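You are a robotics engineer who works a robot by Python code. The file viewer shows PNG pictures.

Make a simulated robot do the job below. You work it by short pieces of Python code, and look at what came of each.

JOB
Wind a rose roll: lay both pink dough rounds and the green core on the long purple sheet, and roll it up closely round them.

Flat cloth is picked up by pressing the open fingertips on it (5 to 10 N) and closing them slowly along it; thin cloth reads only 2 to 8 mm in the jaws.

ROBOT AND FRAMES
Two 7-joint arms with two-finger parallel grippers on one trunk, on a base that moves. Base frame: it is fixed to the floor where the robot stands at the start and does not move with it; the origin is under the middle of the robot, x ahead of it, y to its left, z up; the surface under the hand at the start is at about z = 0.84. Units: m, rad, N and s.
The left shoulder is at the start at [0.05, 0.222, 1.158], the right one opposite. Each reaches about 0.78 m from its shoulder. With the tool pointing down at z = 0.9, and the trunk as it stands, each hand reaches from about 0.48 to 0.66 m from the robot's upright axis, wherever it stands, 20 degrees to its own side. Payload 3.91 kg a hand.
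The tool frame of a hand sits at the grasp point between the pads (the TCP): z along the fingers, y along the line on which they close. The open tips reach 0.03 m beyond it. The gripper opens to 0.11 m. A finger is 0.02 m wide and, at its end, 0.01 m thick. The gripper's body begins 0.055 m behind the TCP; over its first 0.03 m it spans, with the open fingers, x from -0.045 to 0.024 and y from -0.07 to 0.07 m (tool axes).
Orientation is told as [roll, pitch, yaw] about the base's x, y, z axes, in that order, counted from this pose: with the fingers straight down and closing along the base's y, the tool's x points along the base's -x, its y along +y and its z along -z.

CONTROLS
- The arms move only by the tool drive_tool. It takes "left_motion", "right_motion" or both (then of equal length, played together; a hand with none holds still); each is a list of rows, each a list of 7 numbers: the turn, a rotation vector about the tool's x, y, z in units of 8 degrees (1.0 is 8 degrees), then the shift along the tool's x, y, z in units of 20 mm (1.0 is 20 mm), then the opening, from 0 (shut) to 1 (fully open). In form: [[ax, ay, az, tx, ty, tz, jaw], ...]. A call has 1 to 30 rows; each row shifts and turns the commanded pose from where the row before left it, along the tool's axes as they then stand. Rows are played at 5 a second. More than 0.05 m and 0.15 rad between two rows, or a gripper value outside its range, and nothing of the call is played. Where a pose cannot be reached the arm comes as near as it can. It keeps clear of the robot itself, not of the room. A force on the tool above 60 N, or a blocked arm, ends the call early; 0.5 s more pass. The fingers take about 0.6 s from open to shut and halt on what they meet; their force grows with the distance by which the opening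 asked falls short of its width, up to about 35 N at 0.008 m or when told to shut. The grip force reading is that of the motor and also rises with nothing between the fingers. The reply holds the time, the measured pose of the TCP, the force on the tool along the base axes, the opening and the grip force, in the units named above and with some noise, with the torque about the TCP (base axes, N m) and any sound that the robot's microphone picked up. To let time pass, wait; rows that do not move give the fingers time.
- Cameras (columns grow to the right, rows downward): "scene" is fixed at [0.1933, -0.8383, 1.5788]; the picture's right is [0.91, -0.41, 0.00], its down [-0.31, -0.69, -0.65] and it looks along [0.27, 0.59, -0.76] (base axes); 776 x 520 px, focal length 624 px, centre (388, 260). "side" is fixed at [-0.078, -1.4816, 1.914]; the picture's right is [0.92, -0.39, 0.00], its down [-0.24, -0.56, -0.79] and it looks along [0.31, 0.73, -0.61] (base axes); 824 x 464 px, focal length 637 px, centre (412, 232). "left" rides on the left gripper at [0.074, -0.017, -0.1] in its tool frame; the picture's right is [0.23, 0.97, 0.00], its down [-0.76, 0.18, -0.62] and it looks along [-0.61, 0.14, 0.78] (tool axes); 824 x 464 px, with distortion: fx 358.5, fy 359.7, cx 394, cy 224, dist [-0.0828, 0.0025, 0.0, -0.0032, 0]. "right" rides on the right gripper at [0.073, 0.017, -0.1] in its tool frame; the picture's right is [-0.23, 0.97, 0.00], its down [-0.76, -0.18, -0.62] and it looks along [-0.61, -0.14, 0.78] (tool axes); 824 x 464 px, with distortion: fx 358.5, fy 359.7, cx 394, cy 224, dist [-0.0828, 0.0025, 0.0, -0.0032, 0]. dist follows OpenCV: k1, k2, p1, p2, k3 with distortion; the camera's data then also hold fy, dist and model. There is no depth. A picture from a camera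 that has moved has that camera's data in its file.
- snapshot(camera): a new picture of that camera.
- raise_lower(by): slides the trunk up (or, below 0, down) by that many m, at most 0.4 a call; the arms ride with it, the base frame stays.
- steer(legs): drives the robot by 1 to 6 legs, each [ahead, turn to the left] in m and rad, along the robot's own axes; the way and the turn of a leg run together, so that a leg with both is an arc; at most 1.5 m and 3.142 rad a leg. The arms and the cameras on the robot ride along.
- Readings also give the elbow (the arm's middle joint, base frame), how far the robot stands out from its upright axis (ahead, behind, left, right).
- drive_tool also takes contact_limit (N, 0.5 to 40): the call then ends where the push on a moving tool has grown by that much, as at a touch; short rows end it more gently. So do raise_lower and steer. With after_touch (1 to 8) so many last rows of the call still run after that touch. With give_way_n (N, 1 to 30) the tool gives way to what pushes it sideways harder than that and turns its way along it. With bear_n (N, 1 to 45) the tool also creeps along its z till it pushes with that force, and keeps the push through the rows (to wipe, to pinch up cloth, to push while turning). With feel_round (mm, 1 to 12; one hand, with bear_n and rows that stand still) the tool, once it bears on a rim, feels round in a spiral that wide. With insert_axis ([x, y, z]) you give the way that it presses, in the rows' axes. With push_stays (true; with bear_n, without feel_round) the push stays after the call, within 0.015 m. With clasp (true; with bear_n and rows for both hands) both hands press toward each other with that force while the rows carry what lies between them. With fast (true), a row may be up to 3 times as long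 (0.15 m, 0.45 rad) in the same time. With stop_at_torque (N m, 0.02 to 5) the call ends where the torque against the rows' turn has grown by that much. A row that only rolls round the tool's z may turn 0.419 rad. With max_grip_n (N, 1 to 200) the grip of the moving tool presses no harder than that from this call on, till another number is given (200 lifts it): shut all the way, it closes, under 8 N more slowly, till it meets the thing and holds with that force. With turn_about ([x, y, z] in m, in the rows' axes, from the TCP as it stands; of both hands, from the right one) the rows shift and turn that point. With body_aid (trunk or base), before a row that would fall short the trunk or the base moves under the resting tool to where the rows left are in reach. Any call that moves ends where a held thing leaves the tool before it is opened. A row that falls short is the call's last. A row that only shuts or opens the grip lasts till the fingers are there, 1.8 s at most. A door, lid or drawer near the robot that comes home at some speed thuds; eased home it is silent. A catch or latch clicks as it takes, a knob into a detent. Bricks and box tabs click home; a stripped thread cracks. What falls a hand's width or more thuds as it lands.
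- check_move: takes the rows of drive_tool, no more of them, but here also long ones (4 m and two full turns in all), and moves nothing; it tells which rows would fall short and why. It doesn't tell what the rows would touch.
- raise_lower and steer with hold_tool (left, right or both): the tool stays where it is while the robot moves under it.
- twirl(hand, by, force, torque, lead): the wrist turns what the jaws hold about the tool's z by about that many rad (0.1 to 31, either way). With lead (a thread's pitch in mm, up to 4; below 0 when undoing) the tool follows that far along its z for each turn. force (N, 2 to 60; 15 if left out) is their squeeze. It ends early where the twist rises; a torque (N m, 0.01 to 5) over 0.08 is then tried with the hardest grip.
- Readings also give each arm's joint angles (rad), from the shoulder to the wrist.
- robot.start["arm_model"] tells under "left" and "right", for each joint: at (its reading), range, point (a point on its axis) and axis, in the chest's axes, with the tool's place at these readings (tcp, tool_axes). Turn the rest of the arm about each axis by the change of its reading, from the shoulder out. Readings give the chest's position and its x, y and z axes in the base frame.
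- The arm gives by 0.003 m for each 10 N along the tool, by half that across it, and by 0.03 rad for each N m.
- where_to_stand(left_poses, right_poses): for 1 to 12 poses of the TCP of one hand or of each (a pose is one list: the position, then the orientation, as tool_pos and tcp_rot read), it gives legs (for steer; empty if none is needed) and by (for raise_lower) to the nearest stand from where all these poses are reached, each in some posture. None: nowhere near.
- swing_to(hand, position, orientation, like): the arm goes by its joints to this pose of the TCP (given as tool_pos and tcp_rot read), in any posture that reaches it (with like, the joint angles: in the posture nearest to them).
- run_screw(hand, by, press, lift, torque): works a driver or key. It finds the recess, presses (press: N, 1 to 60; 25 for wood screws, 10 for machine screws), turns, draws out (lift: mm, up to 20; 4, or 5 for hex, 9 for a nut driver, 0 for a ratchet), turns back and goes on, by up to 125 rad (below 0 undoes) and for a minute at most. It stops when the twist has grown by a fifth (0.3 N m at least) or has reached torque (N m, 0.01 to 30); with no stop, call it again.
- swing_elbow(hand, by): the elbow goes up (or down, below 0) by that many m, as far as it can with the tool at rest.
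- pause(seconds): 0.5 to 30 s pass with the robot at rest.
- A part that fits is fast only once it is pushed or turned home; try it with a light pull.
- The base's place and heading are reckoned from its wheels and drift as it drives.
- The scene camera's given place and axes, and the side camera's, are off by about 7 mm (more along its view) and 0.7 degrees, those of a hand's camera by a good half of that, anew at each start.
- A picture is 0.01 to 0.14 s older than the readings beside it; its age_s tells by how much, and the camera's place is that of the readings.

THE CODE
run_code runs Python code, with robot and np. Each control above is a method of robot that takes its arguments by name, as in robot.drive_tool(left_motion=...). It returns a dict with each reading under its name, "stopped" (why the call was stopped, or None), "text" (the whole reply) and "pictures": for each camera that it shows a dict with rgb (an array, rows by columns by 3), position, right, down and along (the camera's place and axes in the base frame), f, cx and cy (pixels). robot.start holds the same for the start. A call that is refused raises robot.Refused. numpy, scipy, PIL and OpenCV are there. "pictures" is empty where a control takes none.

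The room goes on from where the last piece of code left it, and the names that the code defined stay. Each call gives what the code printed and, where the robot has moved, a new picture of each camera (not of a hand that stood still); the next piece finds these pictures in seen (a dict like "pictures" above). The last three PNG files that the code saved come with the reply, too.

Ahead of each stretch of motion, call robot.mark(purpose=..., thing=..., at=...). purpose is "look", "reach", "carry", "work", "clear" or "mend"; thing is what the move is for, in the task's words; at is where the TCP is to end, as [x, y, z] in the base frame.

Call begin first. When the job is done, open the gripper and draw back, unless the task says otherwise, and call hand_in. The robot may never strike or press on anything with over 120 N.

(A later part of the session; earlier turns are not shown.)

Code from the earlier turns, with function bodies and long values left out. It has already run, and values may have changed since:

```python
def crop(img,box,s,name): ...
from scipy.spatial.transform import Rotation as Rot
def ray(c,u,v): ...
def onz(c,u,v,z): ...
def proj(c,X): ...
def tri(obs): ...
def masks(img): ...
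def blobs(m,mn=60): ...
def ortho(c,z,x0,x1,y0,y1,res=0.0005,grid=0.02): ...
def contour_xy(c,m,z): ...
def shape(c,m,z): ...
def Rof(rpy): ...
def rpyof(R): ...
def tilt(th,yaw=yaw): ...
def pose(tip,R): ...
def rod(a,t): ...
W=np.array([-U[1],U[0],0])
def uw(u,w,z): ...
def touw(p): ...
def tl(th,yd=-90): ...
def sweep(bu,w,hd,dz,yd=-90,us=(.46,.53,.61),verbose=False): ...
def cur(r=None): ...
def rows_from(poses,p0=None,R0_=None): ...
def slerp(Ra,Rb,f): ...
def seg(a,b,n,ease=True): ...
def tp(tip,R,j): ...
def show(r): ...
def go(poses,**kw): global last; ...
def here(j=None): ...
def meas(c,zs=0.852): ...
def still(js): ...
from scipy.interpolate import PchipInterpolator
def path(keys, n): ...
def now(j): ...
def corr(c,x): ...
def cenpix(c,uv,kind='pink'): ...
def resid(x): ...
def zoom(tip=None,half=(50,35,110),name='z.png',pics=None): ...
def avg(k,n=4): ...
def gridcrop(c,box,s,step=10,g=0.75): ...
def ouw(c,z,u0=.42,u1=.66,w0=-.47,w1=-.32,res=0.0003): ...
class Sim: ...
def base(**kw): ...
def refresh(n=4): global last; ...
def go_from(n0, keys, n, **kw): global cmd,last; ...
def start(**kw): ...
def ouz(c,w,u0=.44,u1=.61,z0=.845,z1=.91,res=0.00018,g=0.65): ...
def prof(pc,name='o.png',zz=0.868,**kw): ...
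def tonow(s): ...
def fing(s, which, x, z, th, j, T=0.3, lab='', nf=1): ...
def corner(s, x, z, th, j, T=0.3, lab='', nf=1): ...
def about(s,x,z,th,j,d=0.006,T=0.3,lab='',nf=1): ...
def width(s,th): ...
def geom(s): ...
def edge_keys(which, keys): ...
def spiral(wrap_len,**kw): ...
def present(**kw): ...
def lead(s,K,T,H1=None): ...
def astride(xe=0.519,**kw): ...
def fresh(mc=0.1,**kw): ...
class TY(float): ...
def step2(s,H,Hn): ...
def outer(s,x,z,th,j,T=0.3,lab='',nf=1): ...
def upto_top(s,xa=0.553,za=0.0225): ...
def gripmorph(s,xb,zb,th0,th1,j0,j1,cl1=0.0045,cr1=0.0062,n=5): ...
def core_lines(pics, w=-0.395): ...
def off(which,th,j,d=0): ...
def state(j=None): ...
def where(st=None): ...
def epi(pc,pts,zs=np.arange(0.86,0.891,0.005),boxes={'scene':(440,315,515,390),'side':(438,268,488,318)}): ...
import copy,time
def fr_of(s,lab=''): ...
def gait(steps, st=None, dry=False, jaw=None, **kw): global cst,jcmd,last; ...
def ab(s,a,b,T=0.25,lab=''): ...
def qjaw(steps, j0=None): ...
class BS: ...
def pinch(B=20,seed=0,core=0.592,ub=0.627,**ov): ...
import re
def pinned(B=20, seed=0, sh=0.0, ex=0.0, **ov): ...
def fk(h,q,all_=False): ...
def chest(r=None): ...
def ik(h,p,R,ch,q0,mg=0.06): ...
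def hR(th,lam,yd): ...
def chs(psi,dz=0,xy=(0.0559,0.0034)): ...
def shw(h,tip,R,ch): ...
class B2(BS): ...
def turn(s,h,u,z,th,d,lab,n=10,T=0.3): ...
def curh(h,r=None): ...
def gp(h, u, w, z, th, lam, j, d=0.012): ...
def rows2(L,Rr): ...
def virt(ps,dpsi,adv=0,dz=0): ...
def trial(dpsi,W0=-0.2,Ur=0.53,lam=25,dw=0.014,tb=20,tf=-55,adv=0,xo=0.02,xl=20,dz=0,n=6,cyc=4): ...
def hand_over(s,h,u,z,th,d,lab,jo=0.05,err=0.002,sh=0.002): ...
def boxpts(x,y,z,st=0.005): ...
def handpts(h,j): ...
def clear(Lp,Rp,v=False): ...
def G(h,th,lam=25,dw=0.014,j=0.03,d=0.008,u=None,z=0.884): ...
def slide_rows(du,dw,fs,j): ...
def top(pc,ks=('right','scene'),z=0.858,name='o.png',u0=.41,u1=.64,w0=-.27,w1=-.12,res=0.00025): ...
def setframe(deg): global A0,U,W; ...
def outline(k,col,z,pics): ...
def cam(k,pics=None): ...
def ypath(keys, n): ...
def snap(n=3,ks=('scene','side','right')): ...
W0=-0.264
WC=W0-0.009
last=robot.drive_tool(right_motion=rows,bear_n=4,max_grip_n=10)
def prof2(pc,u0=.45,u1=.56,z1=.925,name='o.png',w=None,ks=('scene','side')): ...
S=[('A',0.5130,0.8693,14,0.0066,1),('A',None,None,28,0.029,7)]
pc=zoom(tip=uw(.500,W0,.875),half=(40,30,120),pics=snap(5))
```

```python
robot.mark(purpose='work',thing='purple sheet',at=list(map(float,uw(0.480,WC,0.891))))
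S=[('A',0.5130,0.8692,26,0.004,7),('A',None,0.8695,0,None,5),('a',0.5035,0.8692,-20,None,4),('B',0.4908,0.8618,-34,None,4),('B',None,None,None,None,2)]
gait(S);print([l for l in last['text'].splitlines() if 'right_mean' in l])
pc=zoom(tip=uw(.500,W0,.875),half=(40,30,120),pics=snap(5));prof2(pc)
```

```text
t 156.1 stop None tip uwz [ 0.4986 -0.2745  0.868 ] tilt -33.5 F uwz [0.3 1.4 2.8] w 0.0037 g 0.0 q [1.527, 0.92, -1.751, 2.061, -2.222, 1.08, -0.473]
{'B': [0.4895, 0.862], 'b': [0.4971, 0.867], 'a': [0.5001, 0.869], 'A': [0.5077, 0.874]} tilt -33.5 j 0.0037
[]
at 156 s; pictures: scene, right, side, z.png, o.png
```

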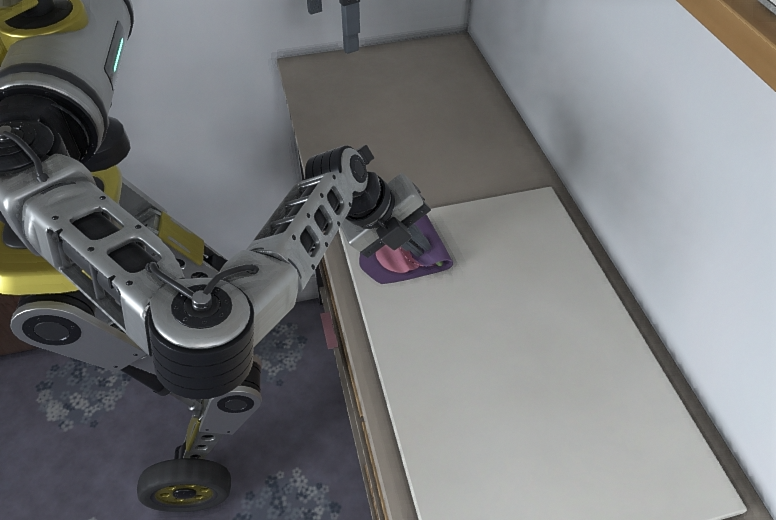

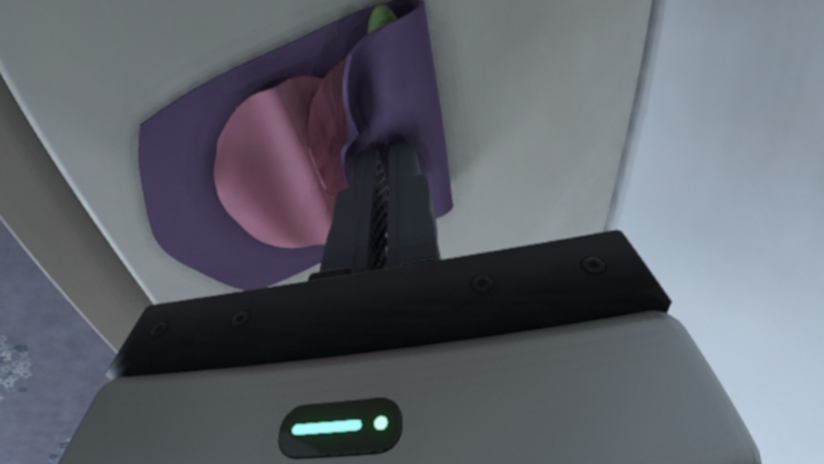

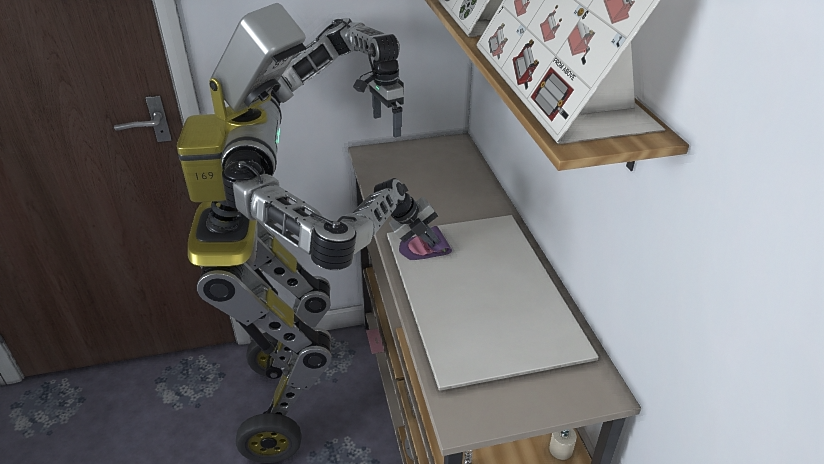

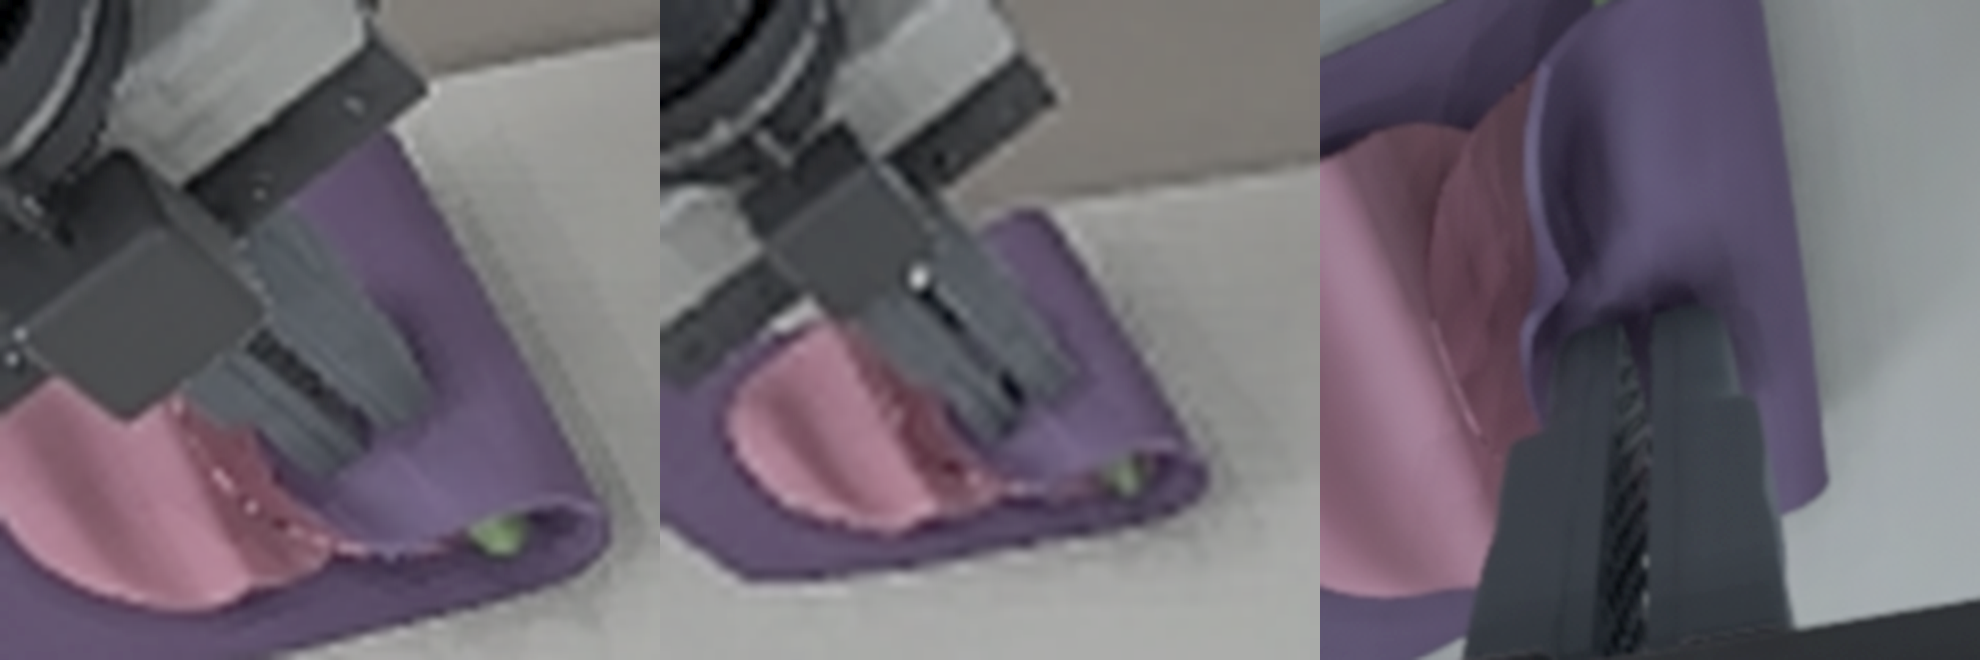

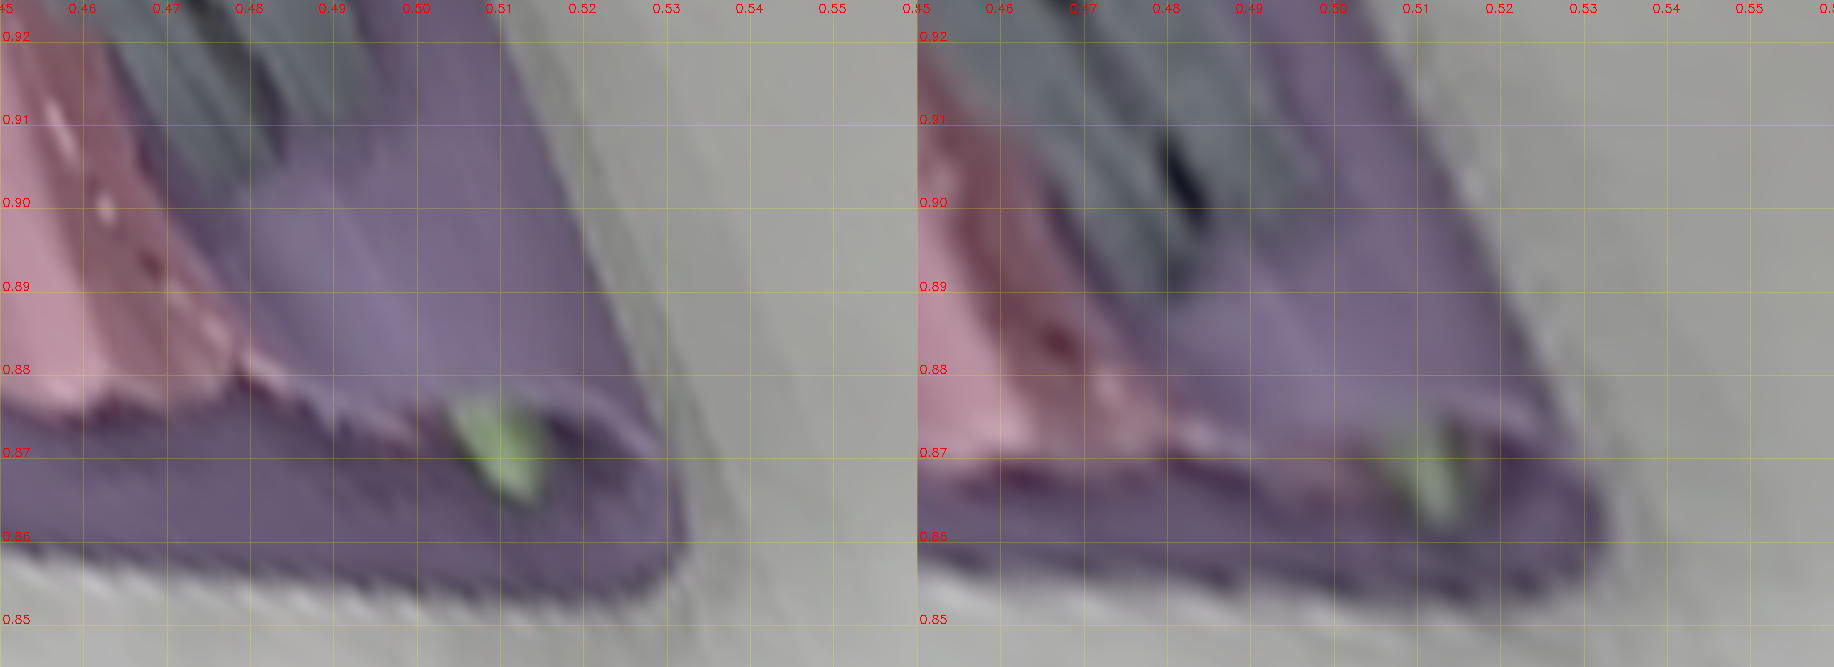

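```python
robot.mark(purpose='work',thing='purple sheet',at=list(map(float,uw(0.516,WC,0.889))))
gait([('B',0.4902,0.8617,-42,0.0168,4),('B',None,None,-36,0.031,4),('B',None,None,-22,0.042,3),('B',0.4905,0.8628,0,0.042,5),('b',0.4998,0.8628,4,0.042,1)])
gait([('b',0.5000,0.8626,10,0.0255,5),('b',0.5003,0.8624,12,0.0192,2),('b',None,None,None,None,2)],max_grip_n=4)
pc=zoom(tip=uw(.505,W0,.875),half=(40,30,120),pics=snap(5));prof2(pc)
```

```text
t 159.9 stop None tip uwz [ 0.5227 -0.2734  0.8604] tilt 4.0 F uwz [ 0.3 -0.7  0.3] w 0.0418 g 0.1 q [1.569, 0.506, -1.702, 1.307, -1.503, 1.504, -1.007]
{'B': [0.4929, 0.8624], 'b': [0.5018, 0.8618], 'a': [0.5435, 0.8589], 'A': [0.5525, 0.8583]} tilt 4.0 j 0.0418
t 162.6 stop None tip uwz [ 0.5091 -0.2726  0.8608] tilt 11.9 F uwz [ 1.4 -0.5  0.1] w 0.0194 g 2.0 q [1.559, 0.45, -1.705, 1.199, -1.429, 1.621, -1.061]
{'B': [0.4908, 0.8647], 'b': [0.4997, 0.8628], 'a': [0.5186, 0.8588], 'A': [0.5274, 0.857]} tilt 11.9 j 0.0194
at 163 s; pictures: scene, right, side, z.png, o.png
```

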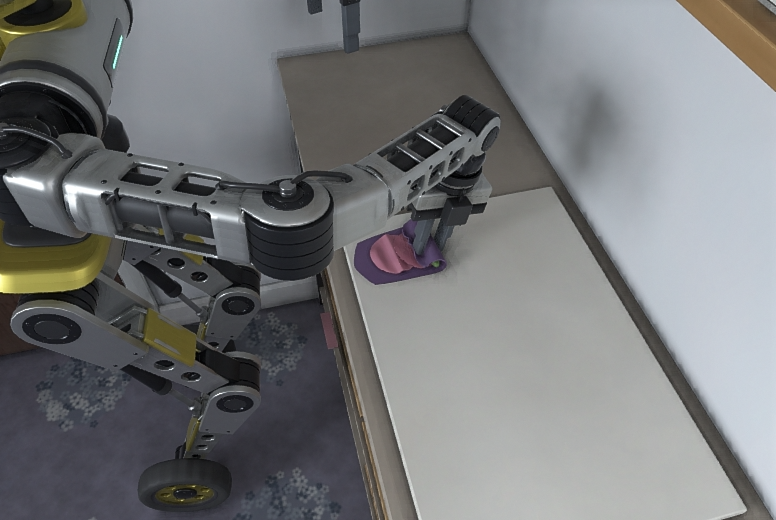

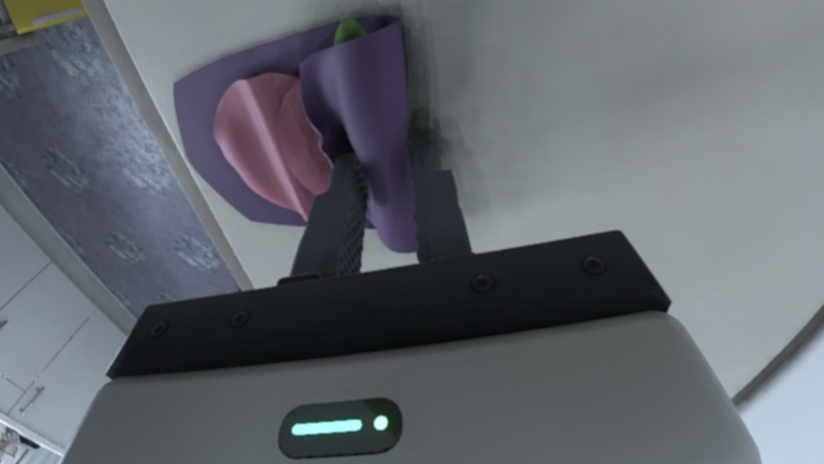

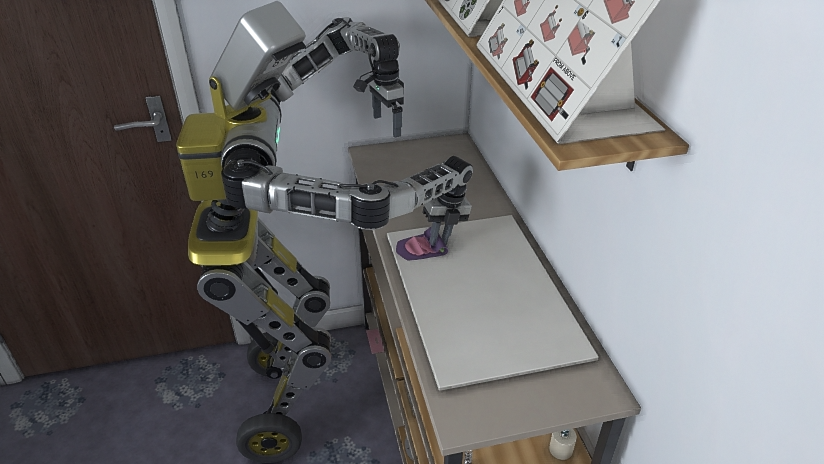

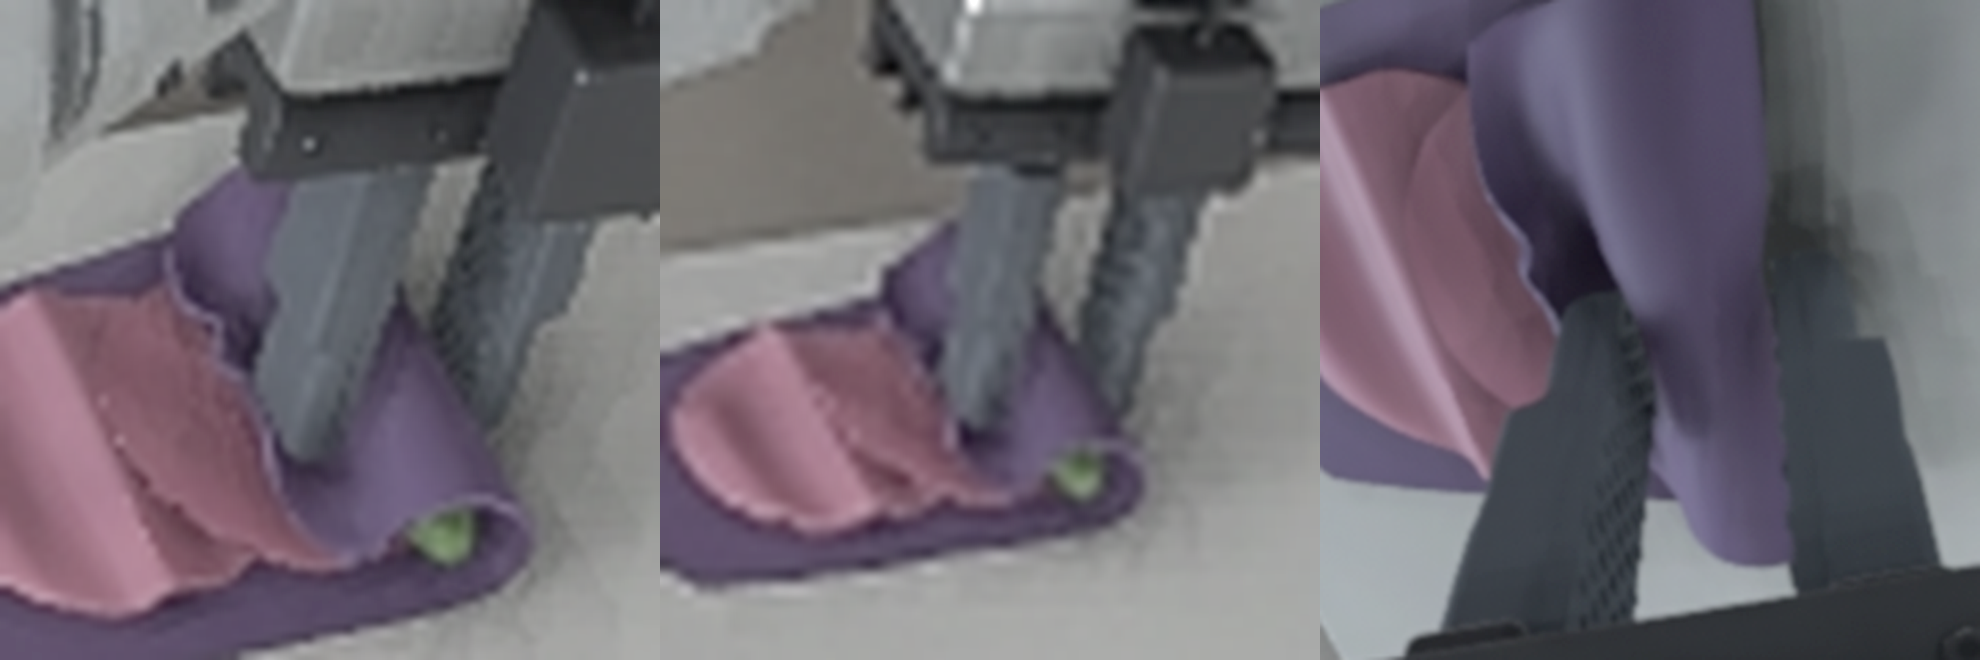

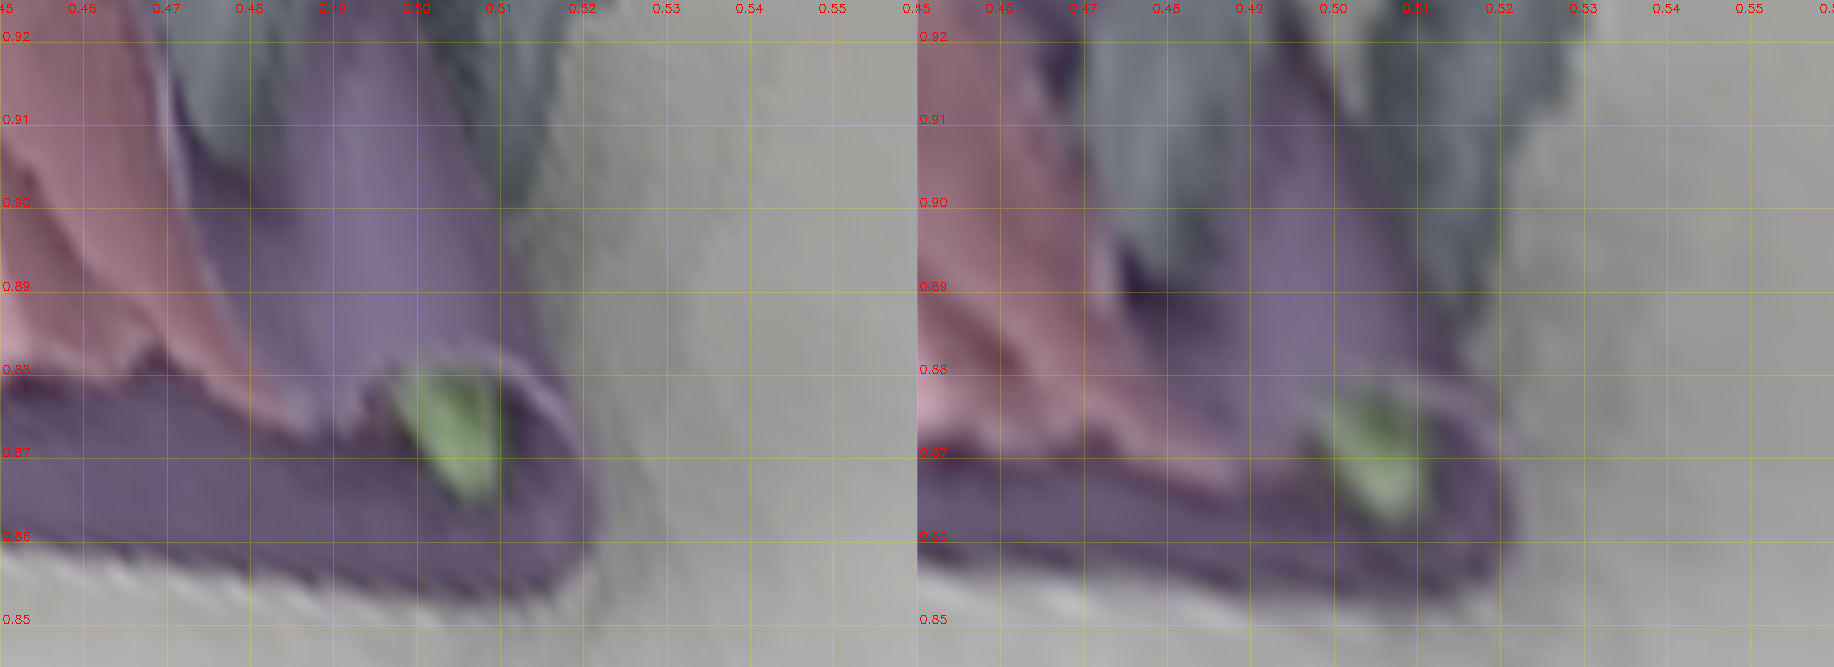

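```python
top(pc,ks=('right','scene'),z=0.857,u0=.38,u1=.56,w0=-.33,w1=-.20,res=0.0002)
print(last['text'])
S=[('m',0.511,0.879,8,None,2,0.008),('m',0.511,0.887,-8,None,4,0.008),('m',0.511,0.890,-57,None,9,0.008)]
gait(S,dry=True,jaw=0.0192)
```

```text
clock: 162.6
left_tool_pos: [0.4561, -0.034, 1.1136]
left_tcp_rot: [0.003, 0.002, 0.1]
left_ft_force: [0.1, 0.7, 0.7]
left_mean force: [-0.18, 0.11, -0.09]
left_wrist_torque: [-0.01, 0.01, 0.01]
left_width: 0.1101
left_gripper_force: 0.1
left_joint angles: [2.03, 0.473, -1.532, 1.691, -1.127, 1.759, -1.492]
left_elbow: [0.4345, 0.2478, 1.2422]
right_tool_pos: [0.5019, -0.2965, 0.8902]
right_tcp_rot: [-0.207, -0.001, -1.618]
right_ft_force: [1.4, -0.6, 0.1]
right_mean force: [0.93, 0.02, 0.56]
right_wrist_torque: [-0.02, 0.0, 0.03]
right_width: 0.0194
right_gripper_force: 2.0
right_joint angles: [1.559, 0.45, -1.705, 1.199, -1.429, 1.621, -1.061]
right_elbow: [0.2775, -0.4092, 1.1134]
right joints allow a turn about the tool's z of: [4.014, -1.92]
trunk travel left (down, up): [-0.362, 0.121]
robot x, y, heading: [0.0579, 0.0007, -0.28]
stands out: [0.604, 0.293, 0.398, 0.401]
chest position: [0.0552, 0.0022, 1.1194]
chest axes: [[0.9608, -0.2771, 0.0], [0.2771, 0.9608, 0.0], [0.0, 0.0, 1.0]]
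every row is in reach
at 163 s; pictures: scene, side, o.png
```

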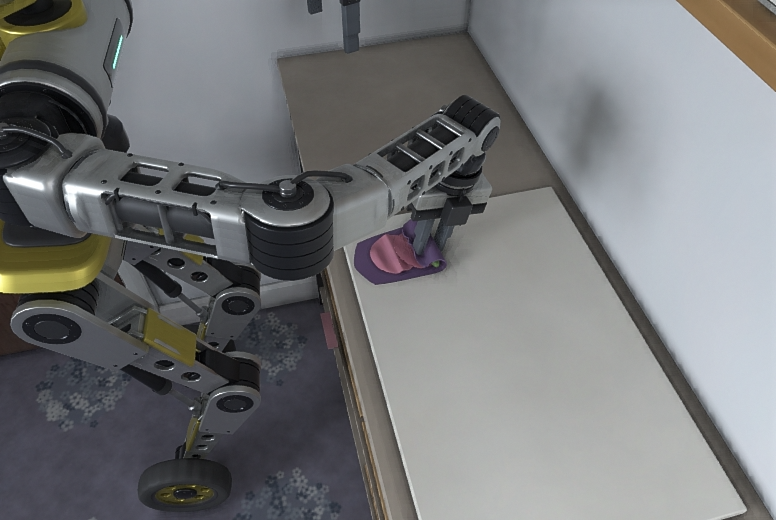

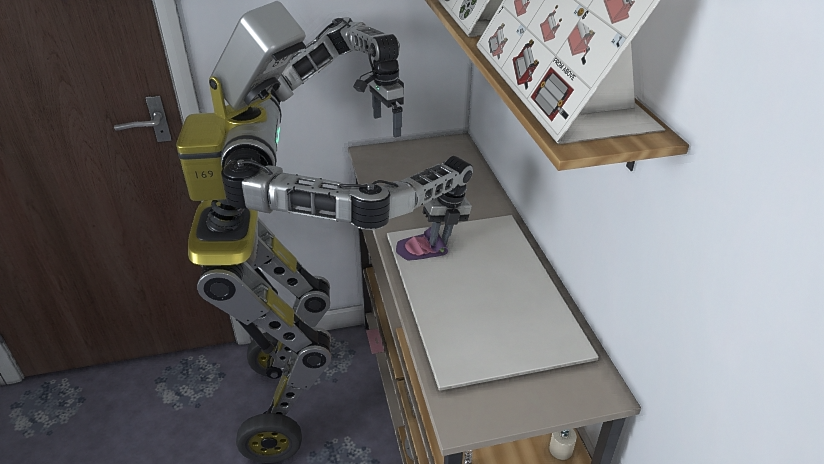

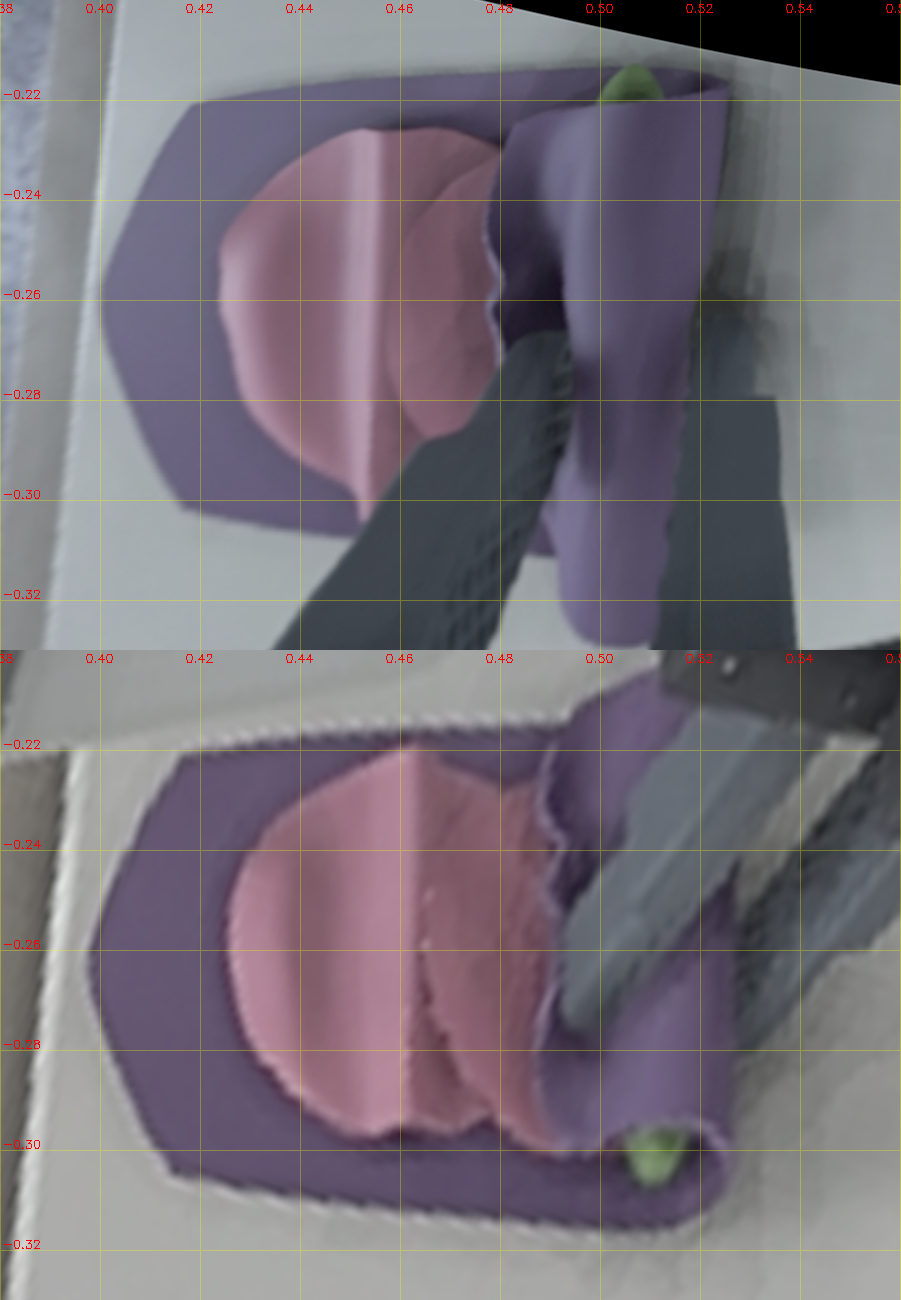

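```python
def hand_over(s,h,u,z,th,d,lab,jo=0.05,err=0.002,sh=0.001,jaw=0.019):
    if not hasattr(s,'of0'): s.of0=s.of.copy()
    g=np.random.default_rng(s.k);s.of[h]=(s.c-(u+1j*(z-0.853)))+sh+g.uniform(-err,err,s.B)+1j*g.uniform(-err,err,s.B)
    s.put(h,u,z,th,jo,d);s.mv(h,'m',None,None,None,None,jaw=jaw,T=0.3)
    s.mv(1-h,'m',None,None,None,None,jaw=s.j2[1-h]+0.004,T=0.15);s.put(1-h,u,1.0,0,0.04);s.mv(h,'m',None,None,None,None,T=0.04,lab=lab)
t0=time.time()
s=pinned(sh=-0.019,seed=3,e0=0.12,mub=0.36,r0=0.0078,Y=0.05);s.P['muf']=np.maximum(s.P['muf'],0.8)
s.mv('b',0.5423,0.8635,8,0.028);s.mv('b',0.5423,0.863,12,0.0192,jaw=0.0185);s.__class__=B2;s.two();s.jc=[0.0185,0.04];s.Fmax=10.;b2G=s.cp_()
s.mv(0,'m',0.552,0.885,0,None,d=0.008,T=0.15);s.mv(0,'m',0.552,0.892,-57,None,d=0.008,T=0.25,lab='t1')
s.mv(0,'B',0.541,0.865,-57,None,T=0.15,lab='set');b2S=s.cp_();fr=list(s.frames)
for tb in (0,15):
    s=b2S.cp_();hand_over(s,1,0.546,0.882,tb,0.009,f'h{tb}');turn(s,1,0.546,0.883,-25,0.009,'',n=5,T=0.15);turn(s,1,0.546,0.888,-52,0.009,'t2',n=5,T=0.15)
    hand_over(s,0,0.546,0.888,15,0.011,'h2',jaw=0.022);fr+=s.frames
s.draw(ins=range(8),fr=fr);print(time.time()-t0)
```

```text
pin     280 282 282 279 278 284 279 281 279 278 279 283 279 283 281 284 283 279 280 283
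t1     369 394 382 373 371 397 372 379 379 378 372 381 369 384 392 393 384 370 385 386 j [0.0191 0.04  ] c 0.5537 0.8895
set    369 382 381 373 370 383 371 375 378 377 372 378 368 381 381 380 378 370 377 379 j [0.0191 0.04  ] c 0.5462 0.8825
h0     363 373 366 367 370 369 366 367 377 373 371 367 347 373 367 372 365 368 369 364 j [0.04   0.0206] c 0.5459 0.8815
t2     404 425 408 406 411 430 405 419 419 428 410 411 384 407 426 430 419 409 419 417 j [0.04   0.0196] c 0.5453 0.8871
h2     390 425 358 393 363 428 373 407 365 427 371 368 386 365 424 433 406 367 418 358 j [0.0256 0.04  ] c 0.5449 0.8857
h15    358 364 343 356 340 368 353 360 336 358 363 353 355 362 363 366 361 356 363 354 j [0.04   0.0221] c 0.546 0.8813
t2     401 442 376 430 380 450 432 433 384 424 431 428 412 431 443 442 434 432 438 423 j [0.04   0.0202] c 0.5453 0.8873
h2     378 444 374 432 369 452 426 438 368 423 434 430 385 410 442 451 436 433 444 416 j [0.0278 0.04  ] c 0.5437 0.8871
40.59111475944519
at 163 s; pictures: sim.png
```

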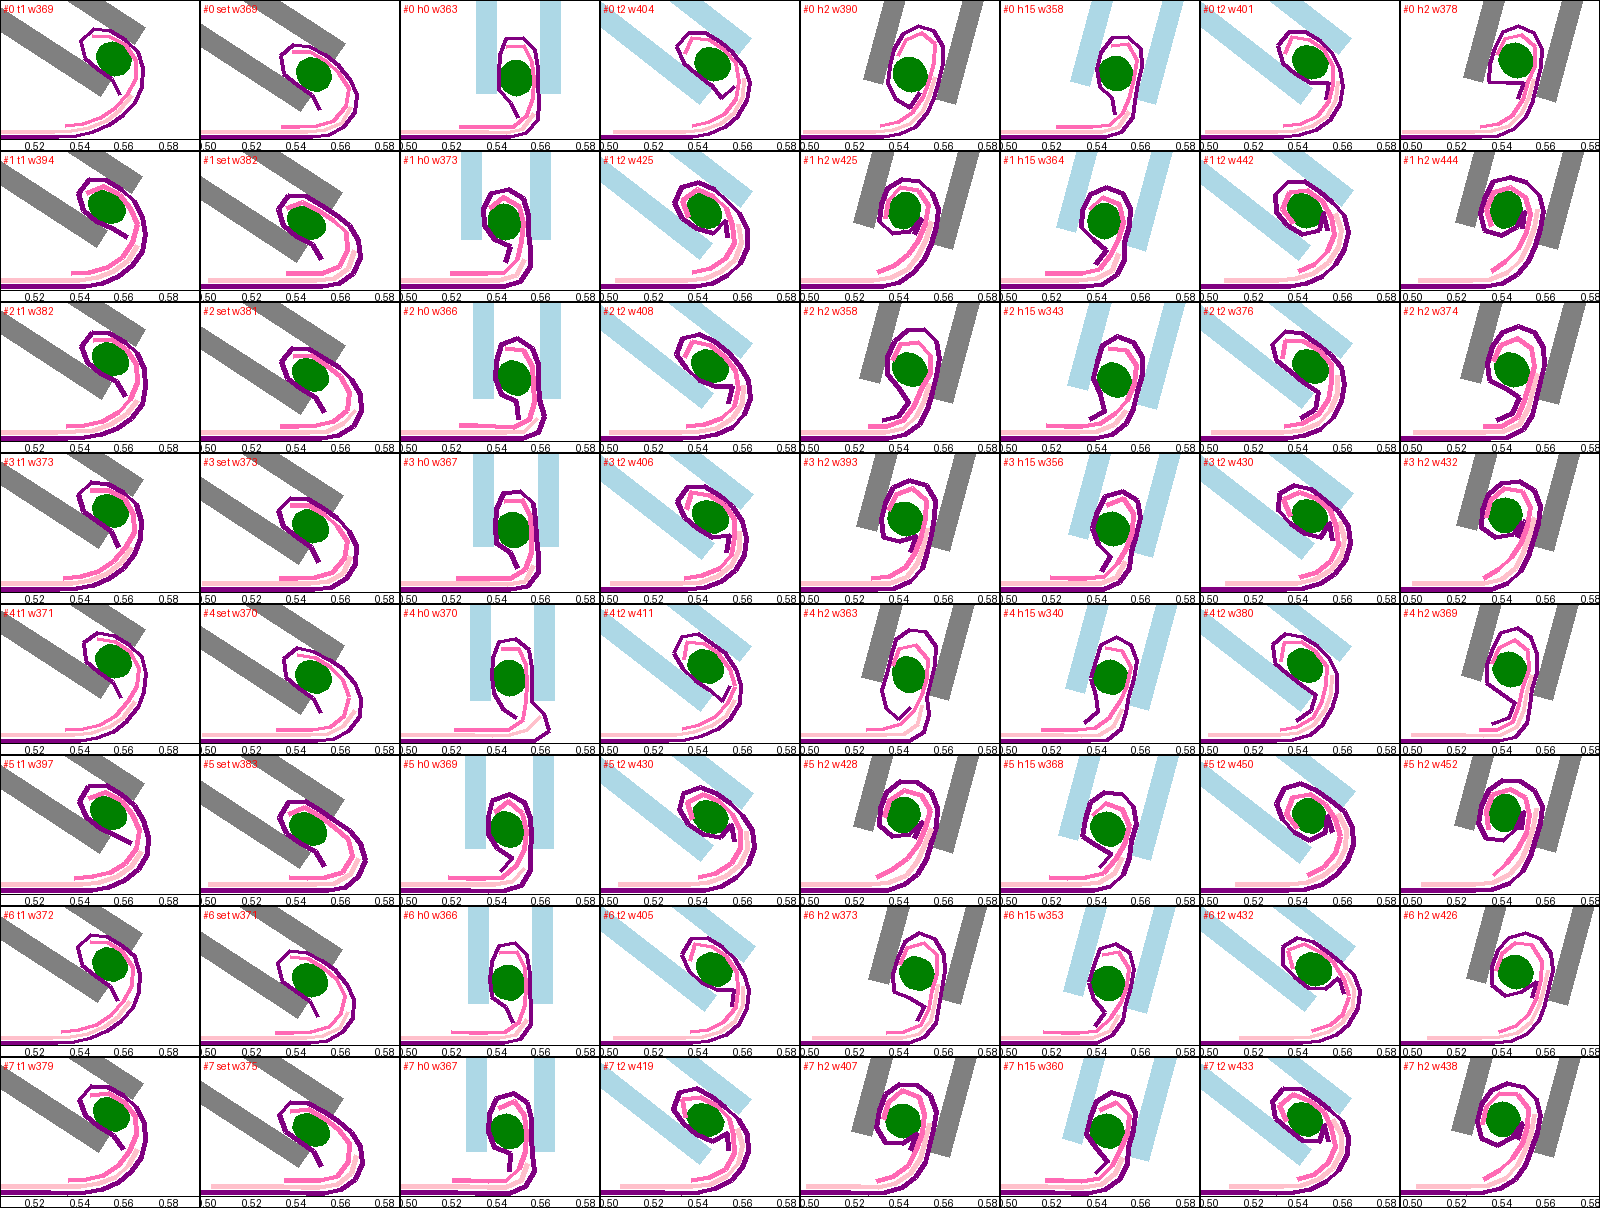

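```python
for h in ('left','right'):
    cs=[robot.snapshot(camera=h)['pictures'][h] for _ in range(8)];Pn=np.array([c['position'] for c in cs]);print(h,Pn.mean(0).round(4),Pn.std(0).round(5),np.array([c['along'] for c in cs]).std(0).round(4))
    p,R=curh(h);c=cs[0];print('  mount',(R.T@(Pn.mean(0)-p)).round(4),(R.T@np.array([c['right'],c['down'],c['along']]).T).T.round(3).tolist())
    st=robot.start;p,R=curh(h,st);c=st['pictures'][h];print('  start',(R.T@(np.array(c['position'])-p)).round(4),(R.T@np.array([c['right'],c['down'],c['along']]).T).T.round(3).tolist())
print(list(last['pictures'].keys()))
```

```text
left [ 0.3847 -0.0585  1.216 ] [0. 0. 0.] [0. 0. 0.]
  mount [ 0.0737 -0.0169 -0.1023] [[0.228, 0.974, 0.002], [-0.76, 0.179, -0.624], [-0.608, 0.141, 0.781]]
  start [ 0.074  -0.0147 -0.1011] [[0.228, 0.974, -0.0], [-0.762, 0.179, -0.623], [-0.606, 0.143, 0.783]]
right [ 0.5422 -0.2253  0.9847] [0. 0. 0.] [0. 0. 0.]
  mount [ 0.0729  0.0167 -0.1001] [[-0.227, 0.974, 0.003], [-0.761, -0.176, -0.624], [-0.608, -0.144, 0.781]]
  start [ 0.0733  0.016  -0.1016] [[-0.227, 0.974, -0.001], [-0.761, -0.178, -0.624], [-0.608, -0.141, 0.782]]
[]
at 163 s; pictures: none, as the robot has not moved
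```

```python
def orth(M): u_,_,v_=np.linalg.svd(M);return u_@v_
MT={'right':(np.array([.073,.017,-.1]),orth(np.array([[-.227,.974,.001],[-.761,-.177,-.624],[-.608,-.142,.781]]).T)),'left':(np.array([.074,-.017,-.1]),orth(np.array([[.228,.974,.001],[-.761,.178,-.624],[-.607,.142,.782]]).T))}
def pose(h):
    c=robot.snapshot(camera=h)['pictures'][h];R=orth(np.array([c['right'],c['down'],c['along']]).T)@MT[h][1].T;return np.array(c['position'])-R@MT[h][0],R
JC={'right':0.0192,'left':0.11}
def hs(h,d=0.008,pr=None):
    p,R=pr or pose(h);z=touw(R[:,2]);th=np.arctan2(-z[0],-z[2]);lam=np.degrees(np.arcsin(-z[1]))*(1 if h=='left' else -1);t=touw(p+0.03*R[:,2])
    return np.array([t[0]+d*np.sin(th),t[1],t[2]+d*np.cos(th),np.degrees(th),lam,JC[h]])
def hpath(h,keys,n,d=0.008,k0=None):
    # keys: (time share, u, w, z, tilt, lean, opening ordered); None keeps the value before
    K=[np.r_[0,hs(h,d) if k0 is None else k0]]
    for k in keys: K.append(np.array([q if q is not None else p for p,q in zip(K[-1],k)],float))
    K=np.array(K);f=PchipInterpolator(K[:,0],K[:,1:]);o=[];j=K[0,6];V=f(np.linspace(0,K[-1,0],n+1)[1:])
    for i,v in enumerate(V):
        je=K[np.searchsorted(K[:,0],(i+1)/n*K[-1,0]-1e-9),6]
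        if abs(v[5]-j)>=0.003 and (abs(je-v[5])>=0.003 or abs(je-v[5])<1e-6): j=v[5]
        elif abs(v[5]-j)>=0.003: j=je
        o.append(gp(h,*v[:5],j,d))
    return o
def info():
    for h in ('left','right'):
        p,R=pose(h);s_=hs(h,0,(p,R));j=last[h+'_width'];st=[s_[0],s_[2],s_[3],j];yw=np.degrees(np.arcsin(np.clip(R[:,1]@W,-1,1)))
        print(h,'tip',s_[:3].round(4),'tilt %.1f lean %.1f yaw %.1f'%(s_[3],s_[4],yw),'j',j,'g',last[h+'_gripper_force'],'F',touw(last.get(h+'_mean force',last[h+'_ft_force'])).round(2),'dread',(np.array(last[h+'_tool_pos'])-p).round(4))
        print('    ',{w:(np.array(st[:2])+off(w,st[2],st[3])).round(4).tolist() for w in 'BbaA'},'q',np.round(last[h+'_joint angles'],2).tolist())
    print('t',last['clock'],last['stopped'])
def run2(L=None,R=None,dry=False,**kw):
    global last
    a={h+'_motion':rows_from(P_,*pose(h)) for h,P_ in (('left',L),('right',R)) if P_}
    if dry:
        n=len(L or R);Lq=L or [(*pose('left'),last['left_width'])]*n;Rq=R or [(*pose('right'),last['right_width'])]*n;cl=[clear(l,r) for l,r in zip(Lq,Rq)]
        i=int(np.argmin([c[0][0][0] for c in cl]));print('closest',i,cl[i][0][:2],'end',cl[-1][0][:2],'lowest body/finger L',np.min([c[1][0][1:] for c in cl],0),'R',np.min([c[1][1][1:] for c in cl],0))
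        print('largest step',[(np.linalg.norm(np.array(v)[:,:3],axis=1).max()*8).round(1) for v in a.values()],[(np.linalg.norm(np.array(v)[:,3:6],axis=1).max()*.02).round(4) for v in a.values()])
        print(re.sub(r'; with body_aid[^)]*','',robot.check_move(**a)['text']));return
    last=robot.drive_tool(**a,**kw)
    if L: JC['left']=L[-1][2]
    if R: JC['right']=R[-1][2]
    info()
from scipy.spatial.transform import Slerp
def blend(p0,R0_,j0,end,via,n):
    sl=Slerp([0,1],Rot.from_matrix([R0_,end[1]]));o=[]
    for t in np.linspace(0,1,n+1)[1:]:
        f=0.5*t+0.5*t*t*(3-2*t);o.append(((1-f)**2*p0+2*f*(1-f)*via+f*f*end[0],sl(f).as_matrix(),j0+(end[2]-j0)*min(1,2*t)))
    return o
info()
Rp=hpath('right',[(0.13,0.511,WC,0.879,8,0,None),(0.33,0.510,WC,0.890,-8,0,None),(0.8,0.509,WC,0.894,-57,0,None),(1,0.5015,WC,0.8845,-57,0,None)],21)
Lp=blend(*pose('left'),0.11,gp('left',0.505,W0+0.065,0.905,15,28,0.05),uw(0.50,-0.09,1.03),21)
run2(Lp,Rp,dry=True)
```

```text
left tip [ 0.4576 -0.0124  1.086 ] tilt 0.1 lean -0.1 yaw 81.6 j 0.1101 g 0.1 F [-0.18  0.1  -0.09] dread [-0.0004 -0.     -0.0024]
     {'B': [0.3935, 1.086], 'b': [0.4025, 1.086], 'a': [0.5126, 1.0859], 'A': [0.5216, 1.0859]} q [2.03, 0.47, -1.53, 1.69, -1.13, 1.76, -1.49]
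right tip [ 0.5086 -0.2726  0.8611] tilt 12.0 lean -0.0 yaw -0.0 j 0.0194 g 2.0 F [0.93 0.06 0.56] dread [ 0.0005  0.     -0.0003]
     {'B': [0.4903, 0.865], 'b': [0.4991, 0.8631], 'a': [0.5181, 0.8591], 'A': [0.5269, 0.8572]} q [1.56, 0.45, -1.7, 1.2, -1.43, 1.62, -1.06]
t 162.6 None
closest 20 [(0.0272, 'L body', 'R camera'), (0.0426, 'L fingers', 'R camera')] end [(0.0272, 'L body', 'R camera'), (0.0426, 'L fingers', 'R camera')] lowest body/finger L [0.9333 0.8798] R [0.8677 0.8613]
largest step [np.float64(5.3), np.float64(6.6)] [np.float64(0.016), np.float64(0.0041)]
right hand would fall short: row 20 (row 20: joint 5 at its end (1 is at the shoulder); short by 0.003 m and 0.0 rad; another posture of the arm reaches the last pose)
at 163 s; pictures: scene, side
```

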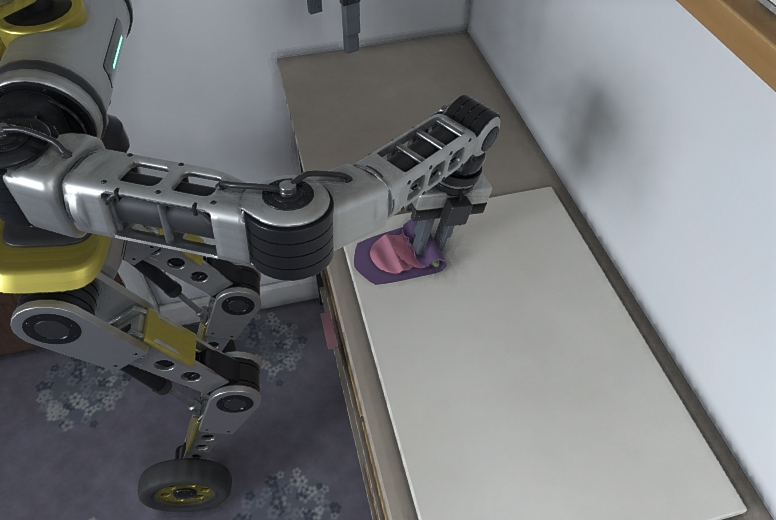

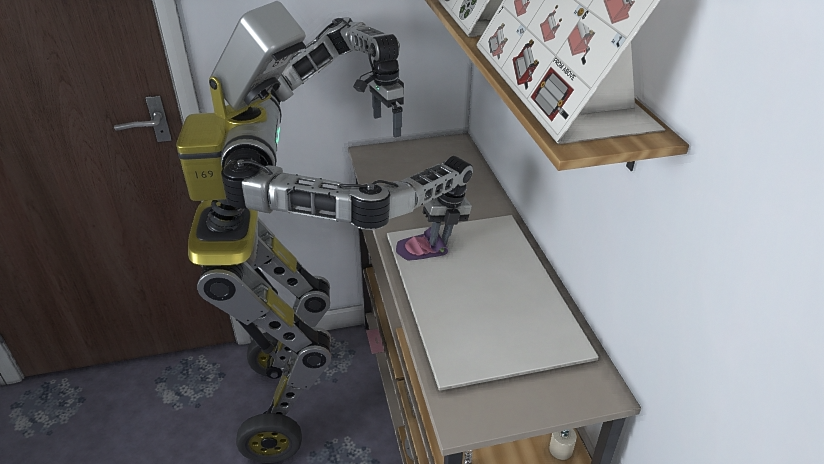

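```python
for tf,du in ((-55,0.0),(-55,0.008),(-58,0.008),(-58,0.016)):
    Rp=hpath('right',[(0.13,0.511+du*.3,WC,0.879,8,0,None),(0.33,0.510+du*.7,WC,0.890,-8,0,None),(0.8,0.509+du,WC,0.894,tf,0,None),(1,0.5015+du,WC,0.8845,tf,0,None)],21)
    Lp=blend(*pose('left'),0.11,gp('left',0.505+du,W0+0.065,0.905,15,28,0.05),uw(0.50,-0.09,1.03),21)
    print(tf,du);run2(Lp,Rp,dry=True)
```

```text
-55 0.0
closest 19 [(0.0235, 'L body', 'R camera'), (0.0365, 'L fingers', 'R camera')] end [(0.0235, 'L body', 'R camera'), (0.0397, 'L fingers', 'R camera')] lowest body/finger L [0.9333 0.8798] R [0.8713 0.8613]
largest step [np.float64(5.3), np.float64(6.4)] [np.float64(0.016), np.float64(0.0041)]
every row is in reach
-55 0.008
closest 19 [(0.0231, 'L body', 'R camera'), (0.036, 'L fingers', 'R camera')] end [(0.0235, 'L body', 'R camera'), (0.0397, 'L fingers', 'R camera')] lowest body/finger L [0.9333 0.8798] R [0.8713 0.8613]
largest step [np.float64(5.3), np.float64(6.4)] [np.float64(0.0161), np.float64(0.0042)]
every row is in reach
-58 0.008
closest 19 [(0.0291, 'L body', 'R camera'), (0.04, 'L fingers', 'R camera')] end [(0.0291, 'L body', 'R camera'), (0.0439, 'L fingers', 'R camera')] lowest body/finger L [0.9333 0.8798] R [0.8659 0.8613]
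largest step [np.float64(5.3), np.float64(6.8)] [np.float64(0.0161), np.float64(0.0042)]
every row is in reach
-58 0.016
closest 19 [(0.0287, 'L body', 'R camera'), (0.0396, 'L fingers', 'R camera')] end [(0.0291, 'L body', 'R camera'), (0.0439, 'L fingers', 'R camera')] lowest body/finger L [0.9333 0.8798] R [0.8659 0.8613]
largest step [np.float64(5.3), np.float64(6.8)] [np.float64(0.0162), np.float64(0.0045)]
right hand would fall short: row 21 (row 21: joint 5 at its end (1 is at the shoulder); short by 0.004 m and 0.0 rad; another posture of the arm reaches the last pose)
at 163 s; pictures: scene, side
```

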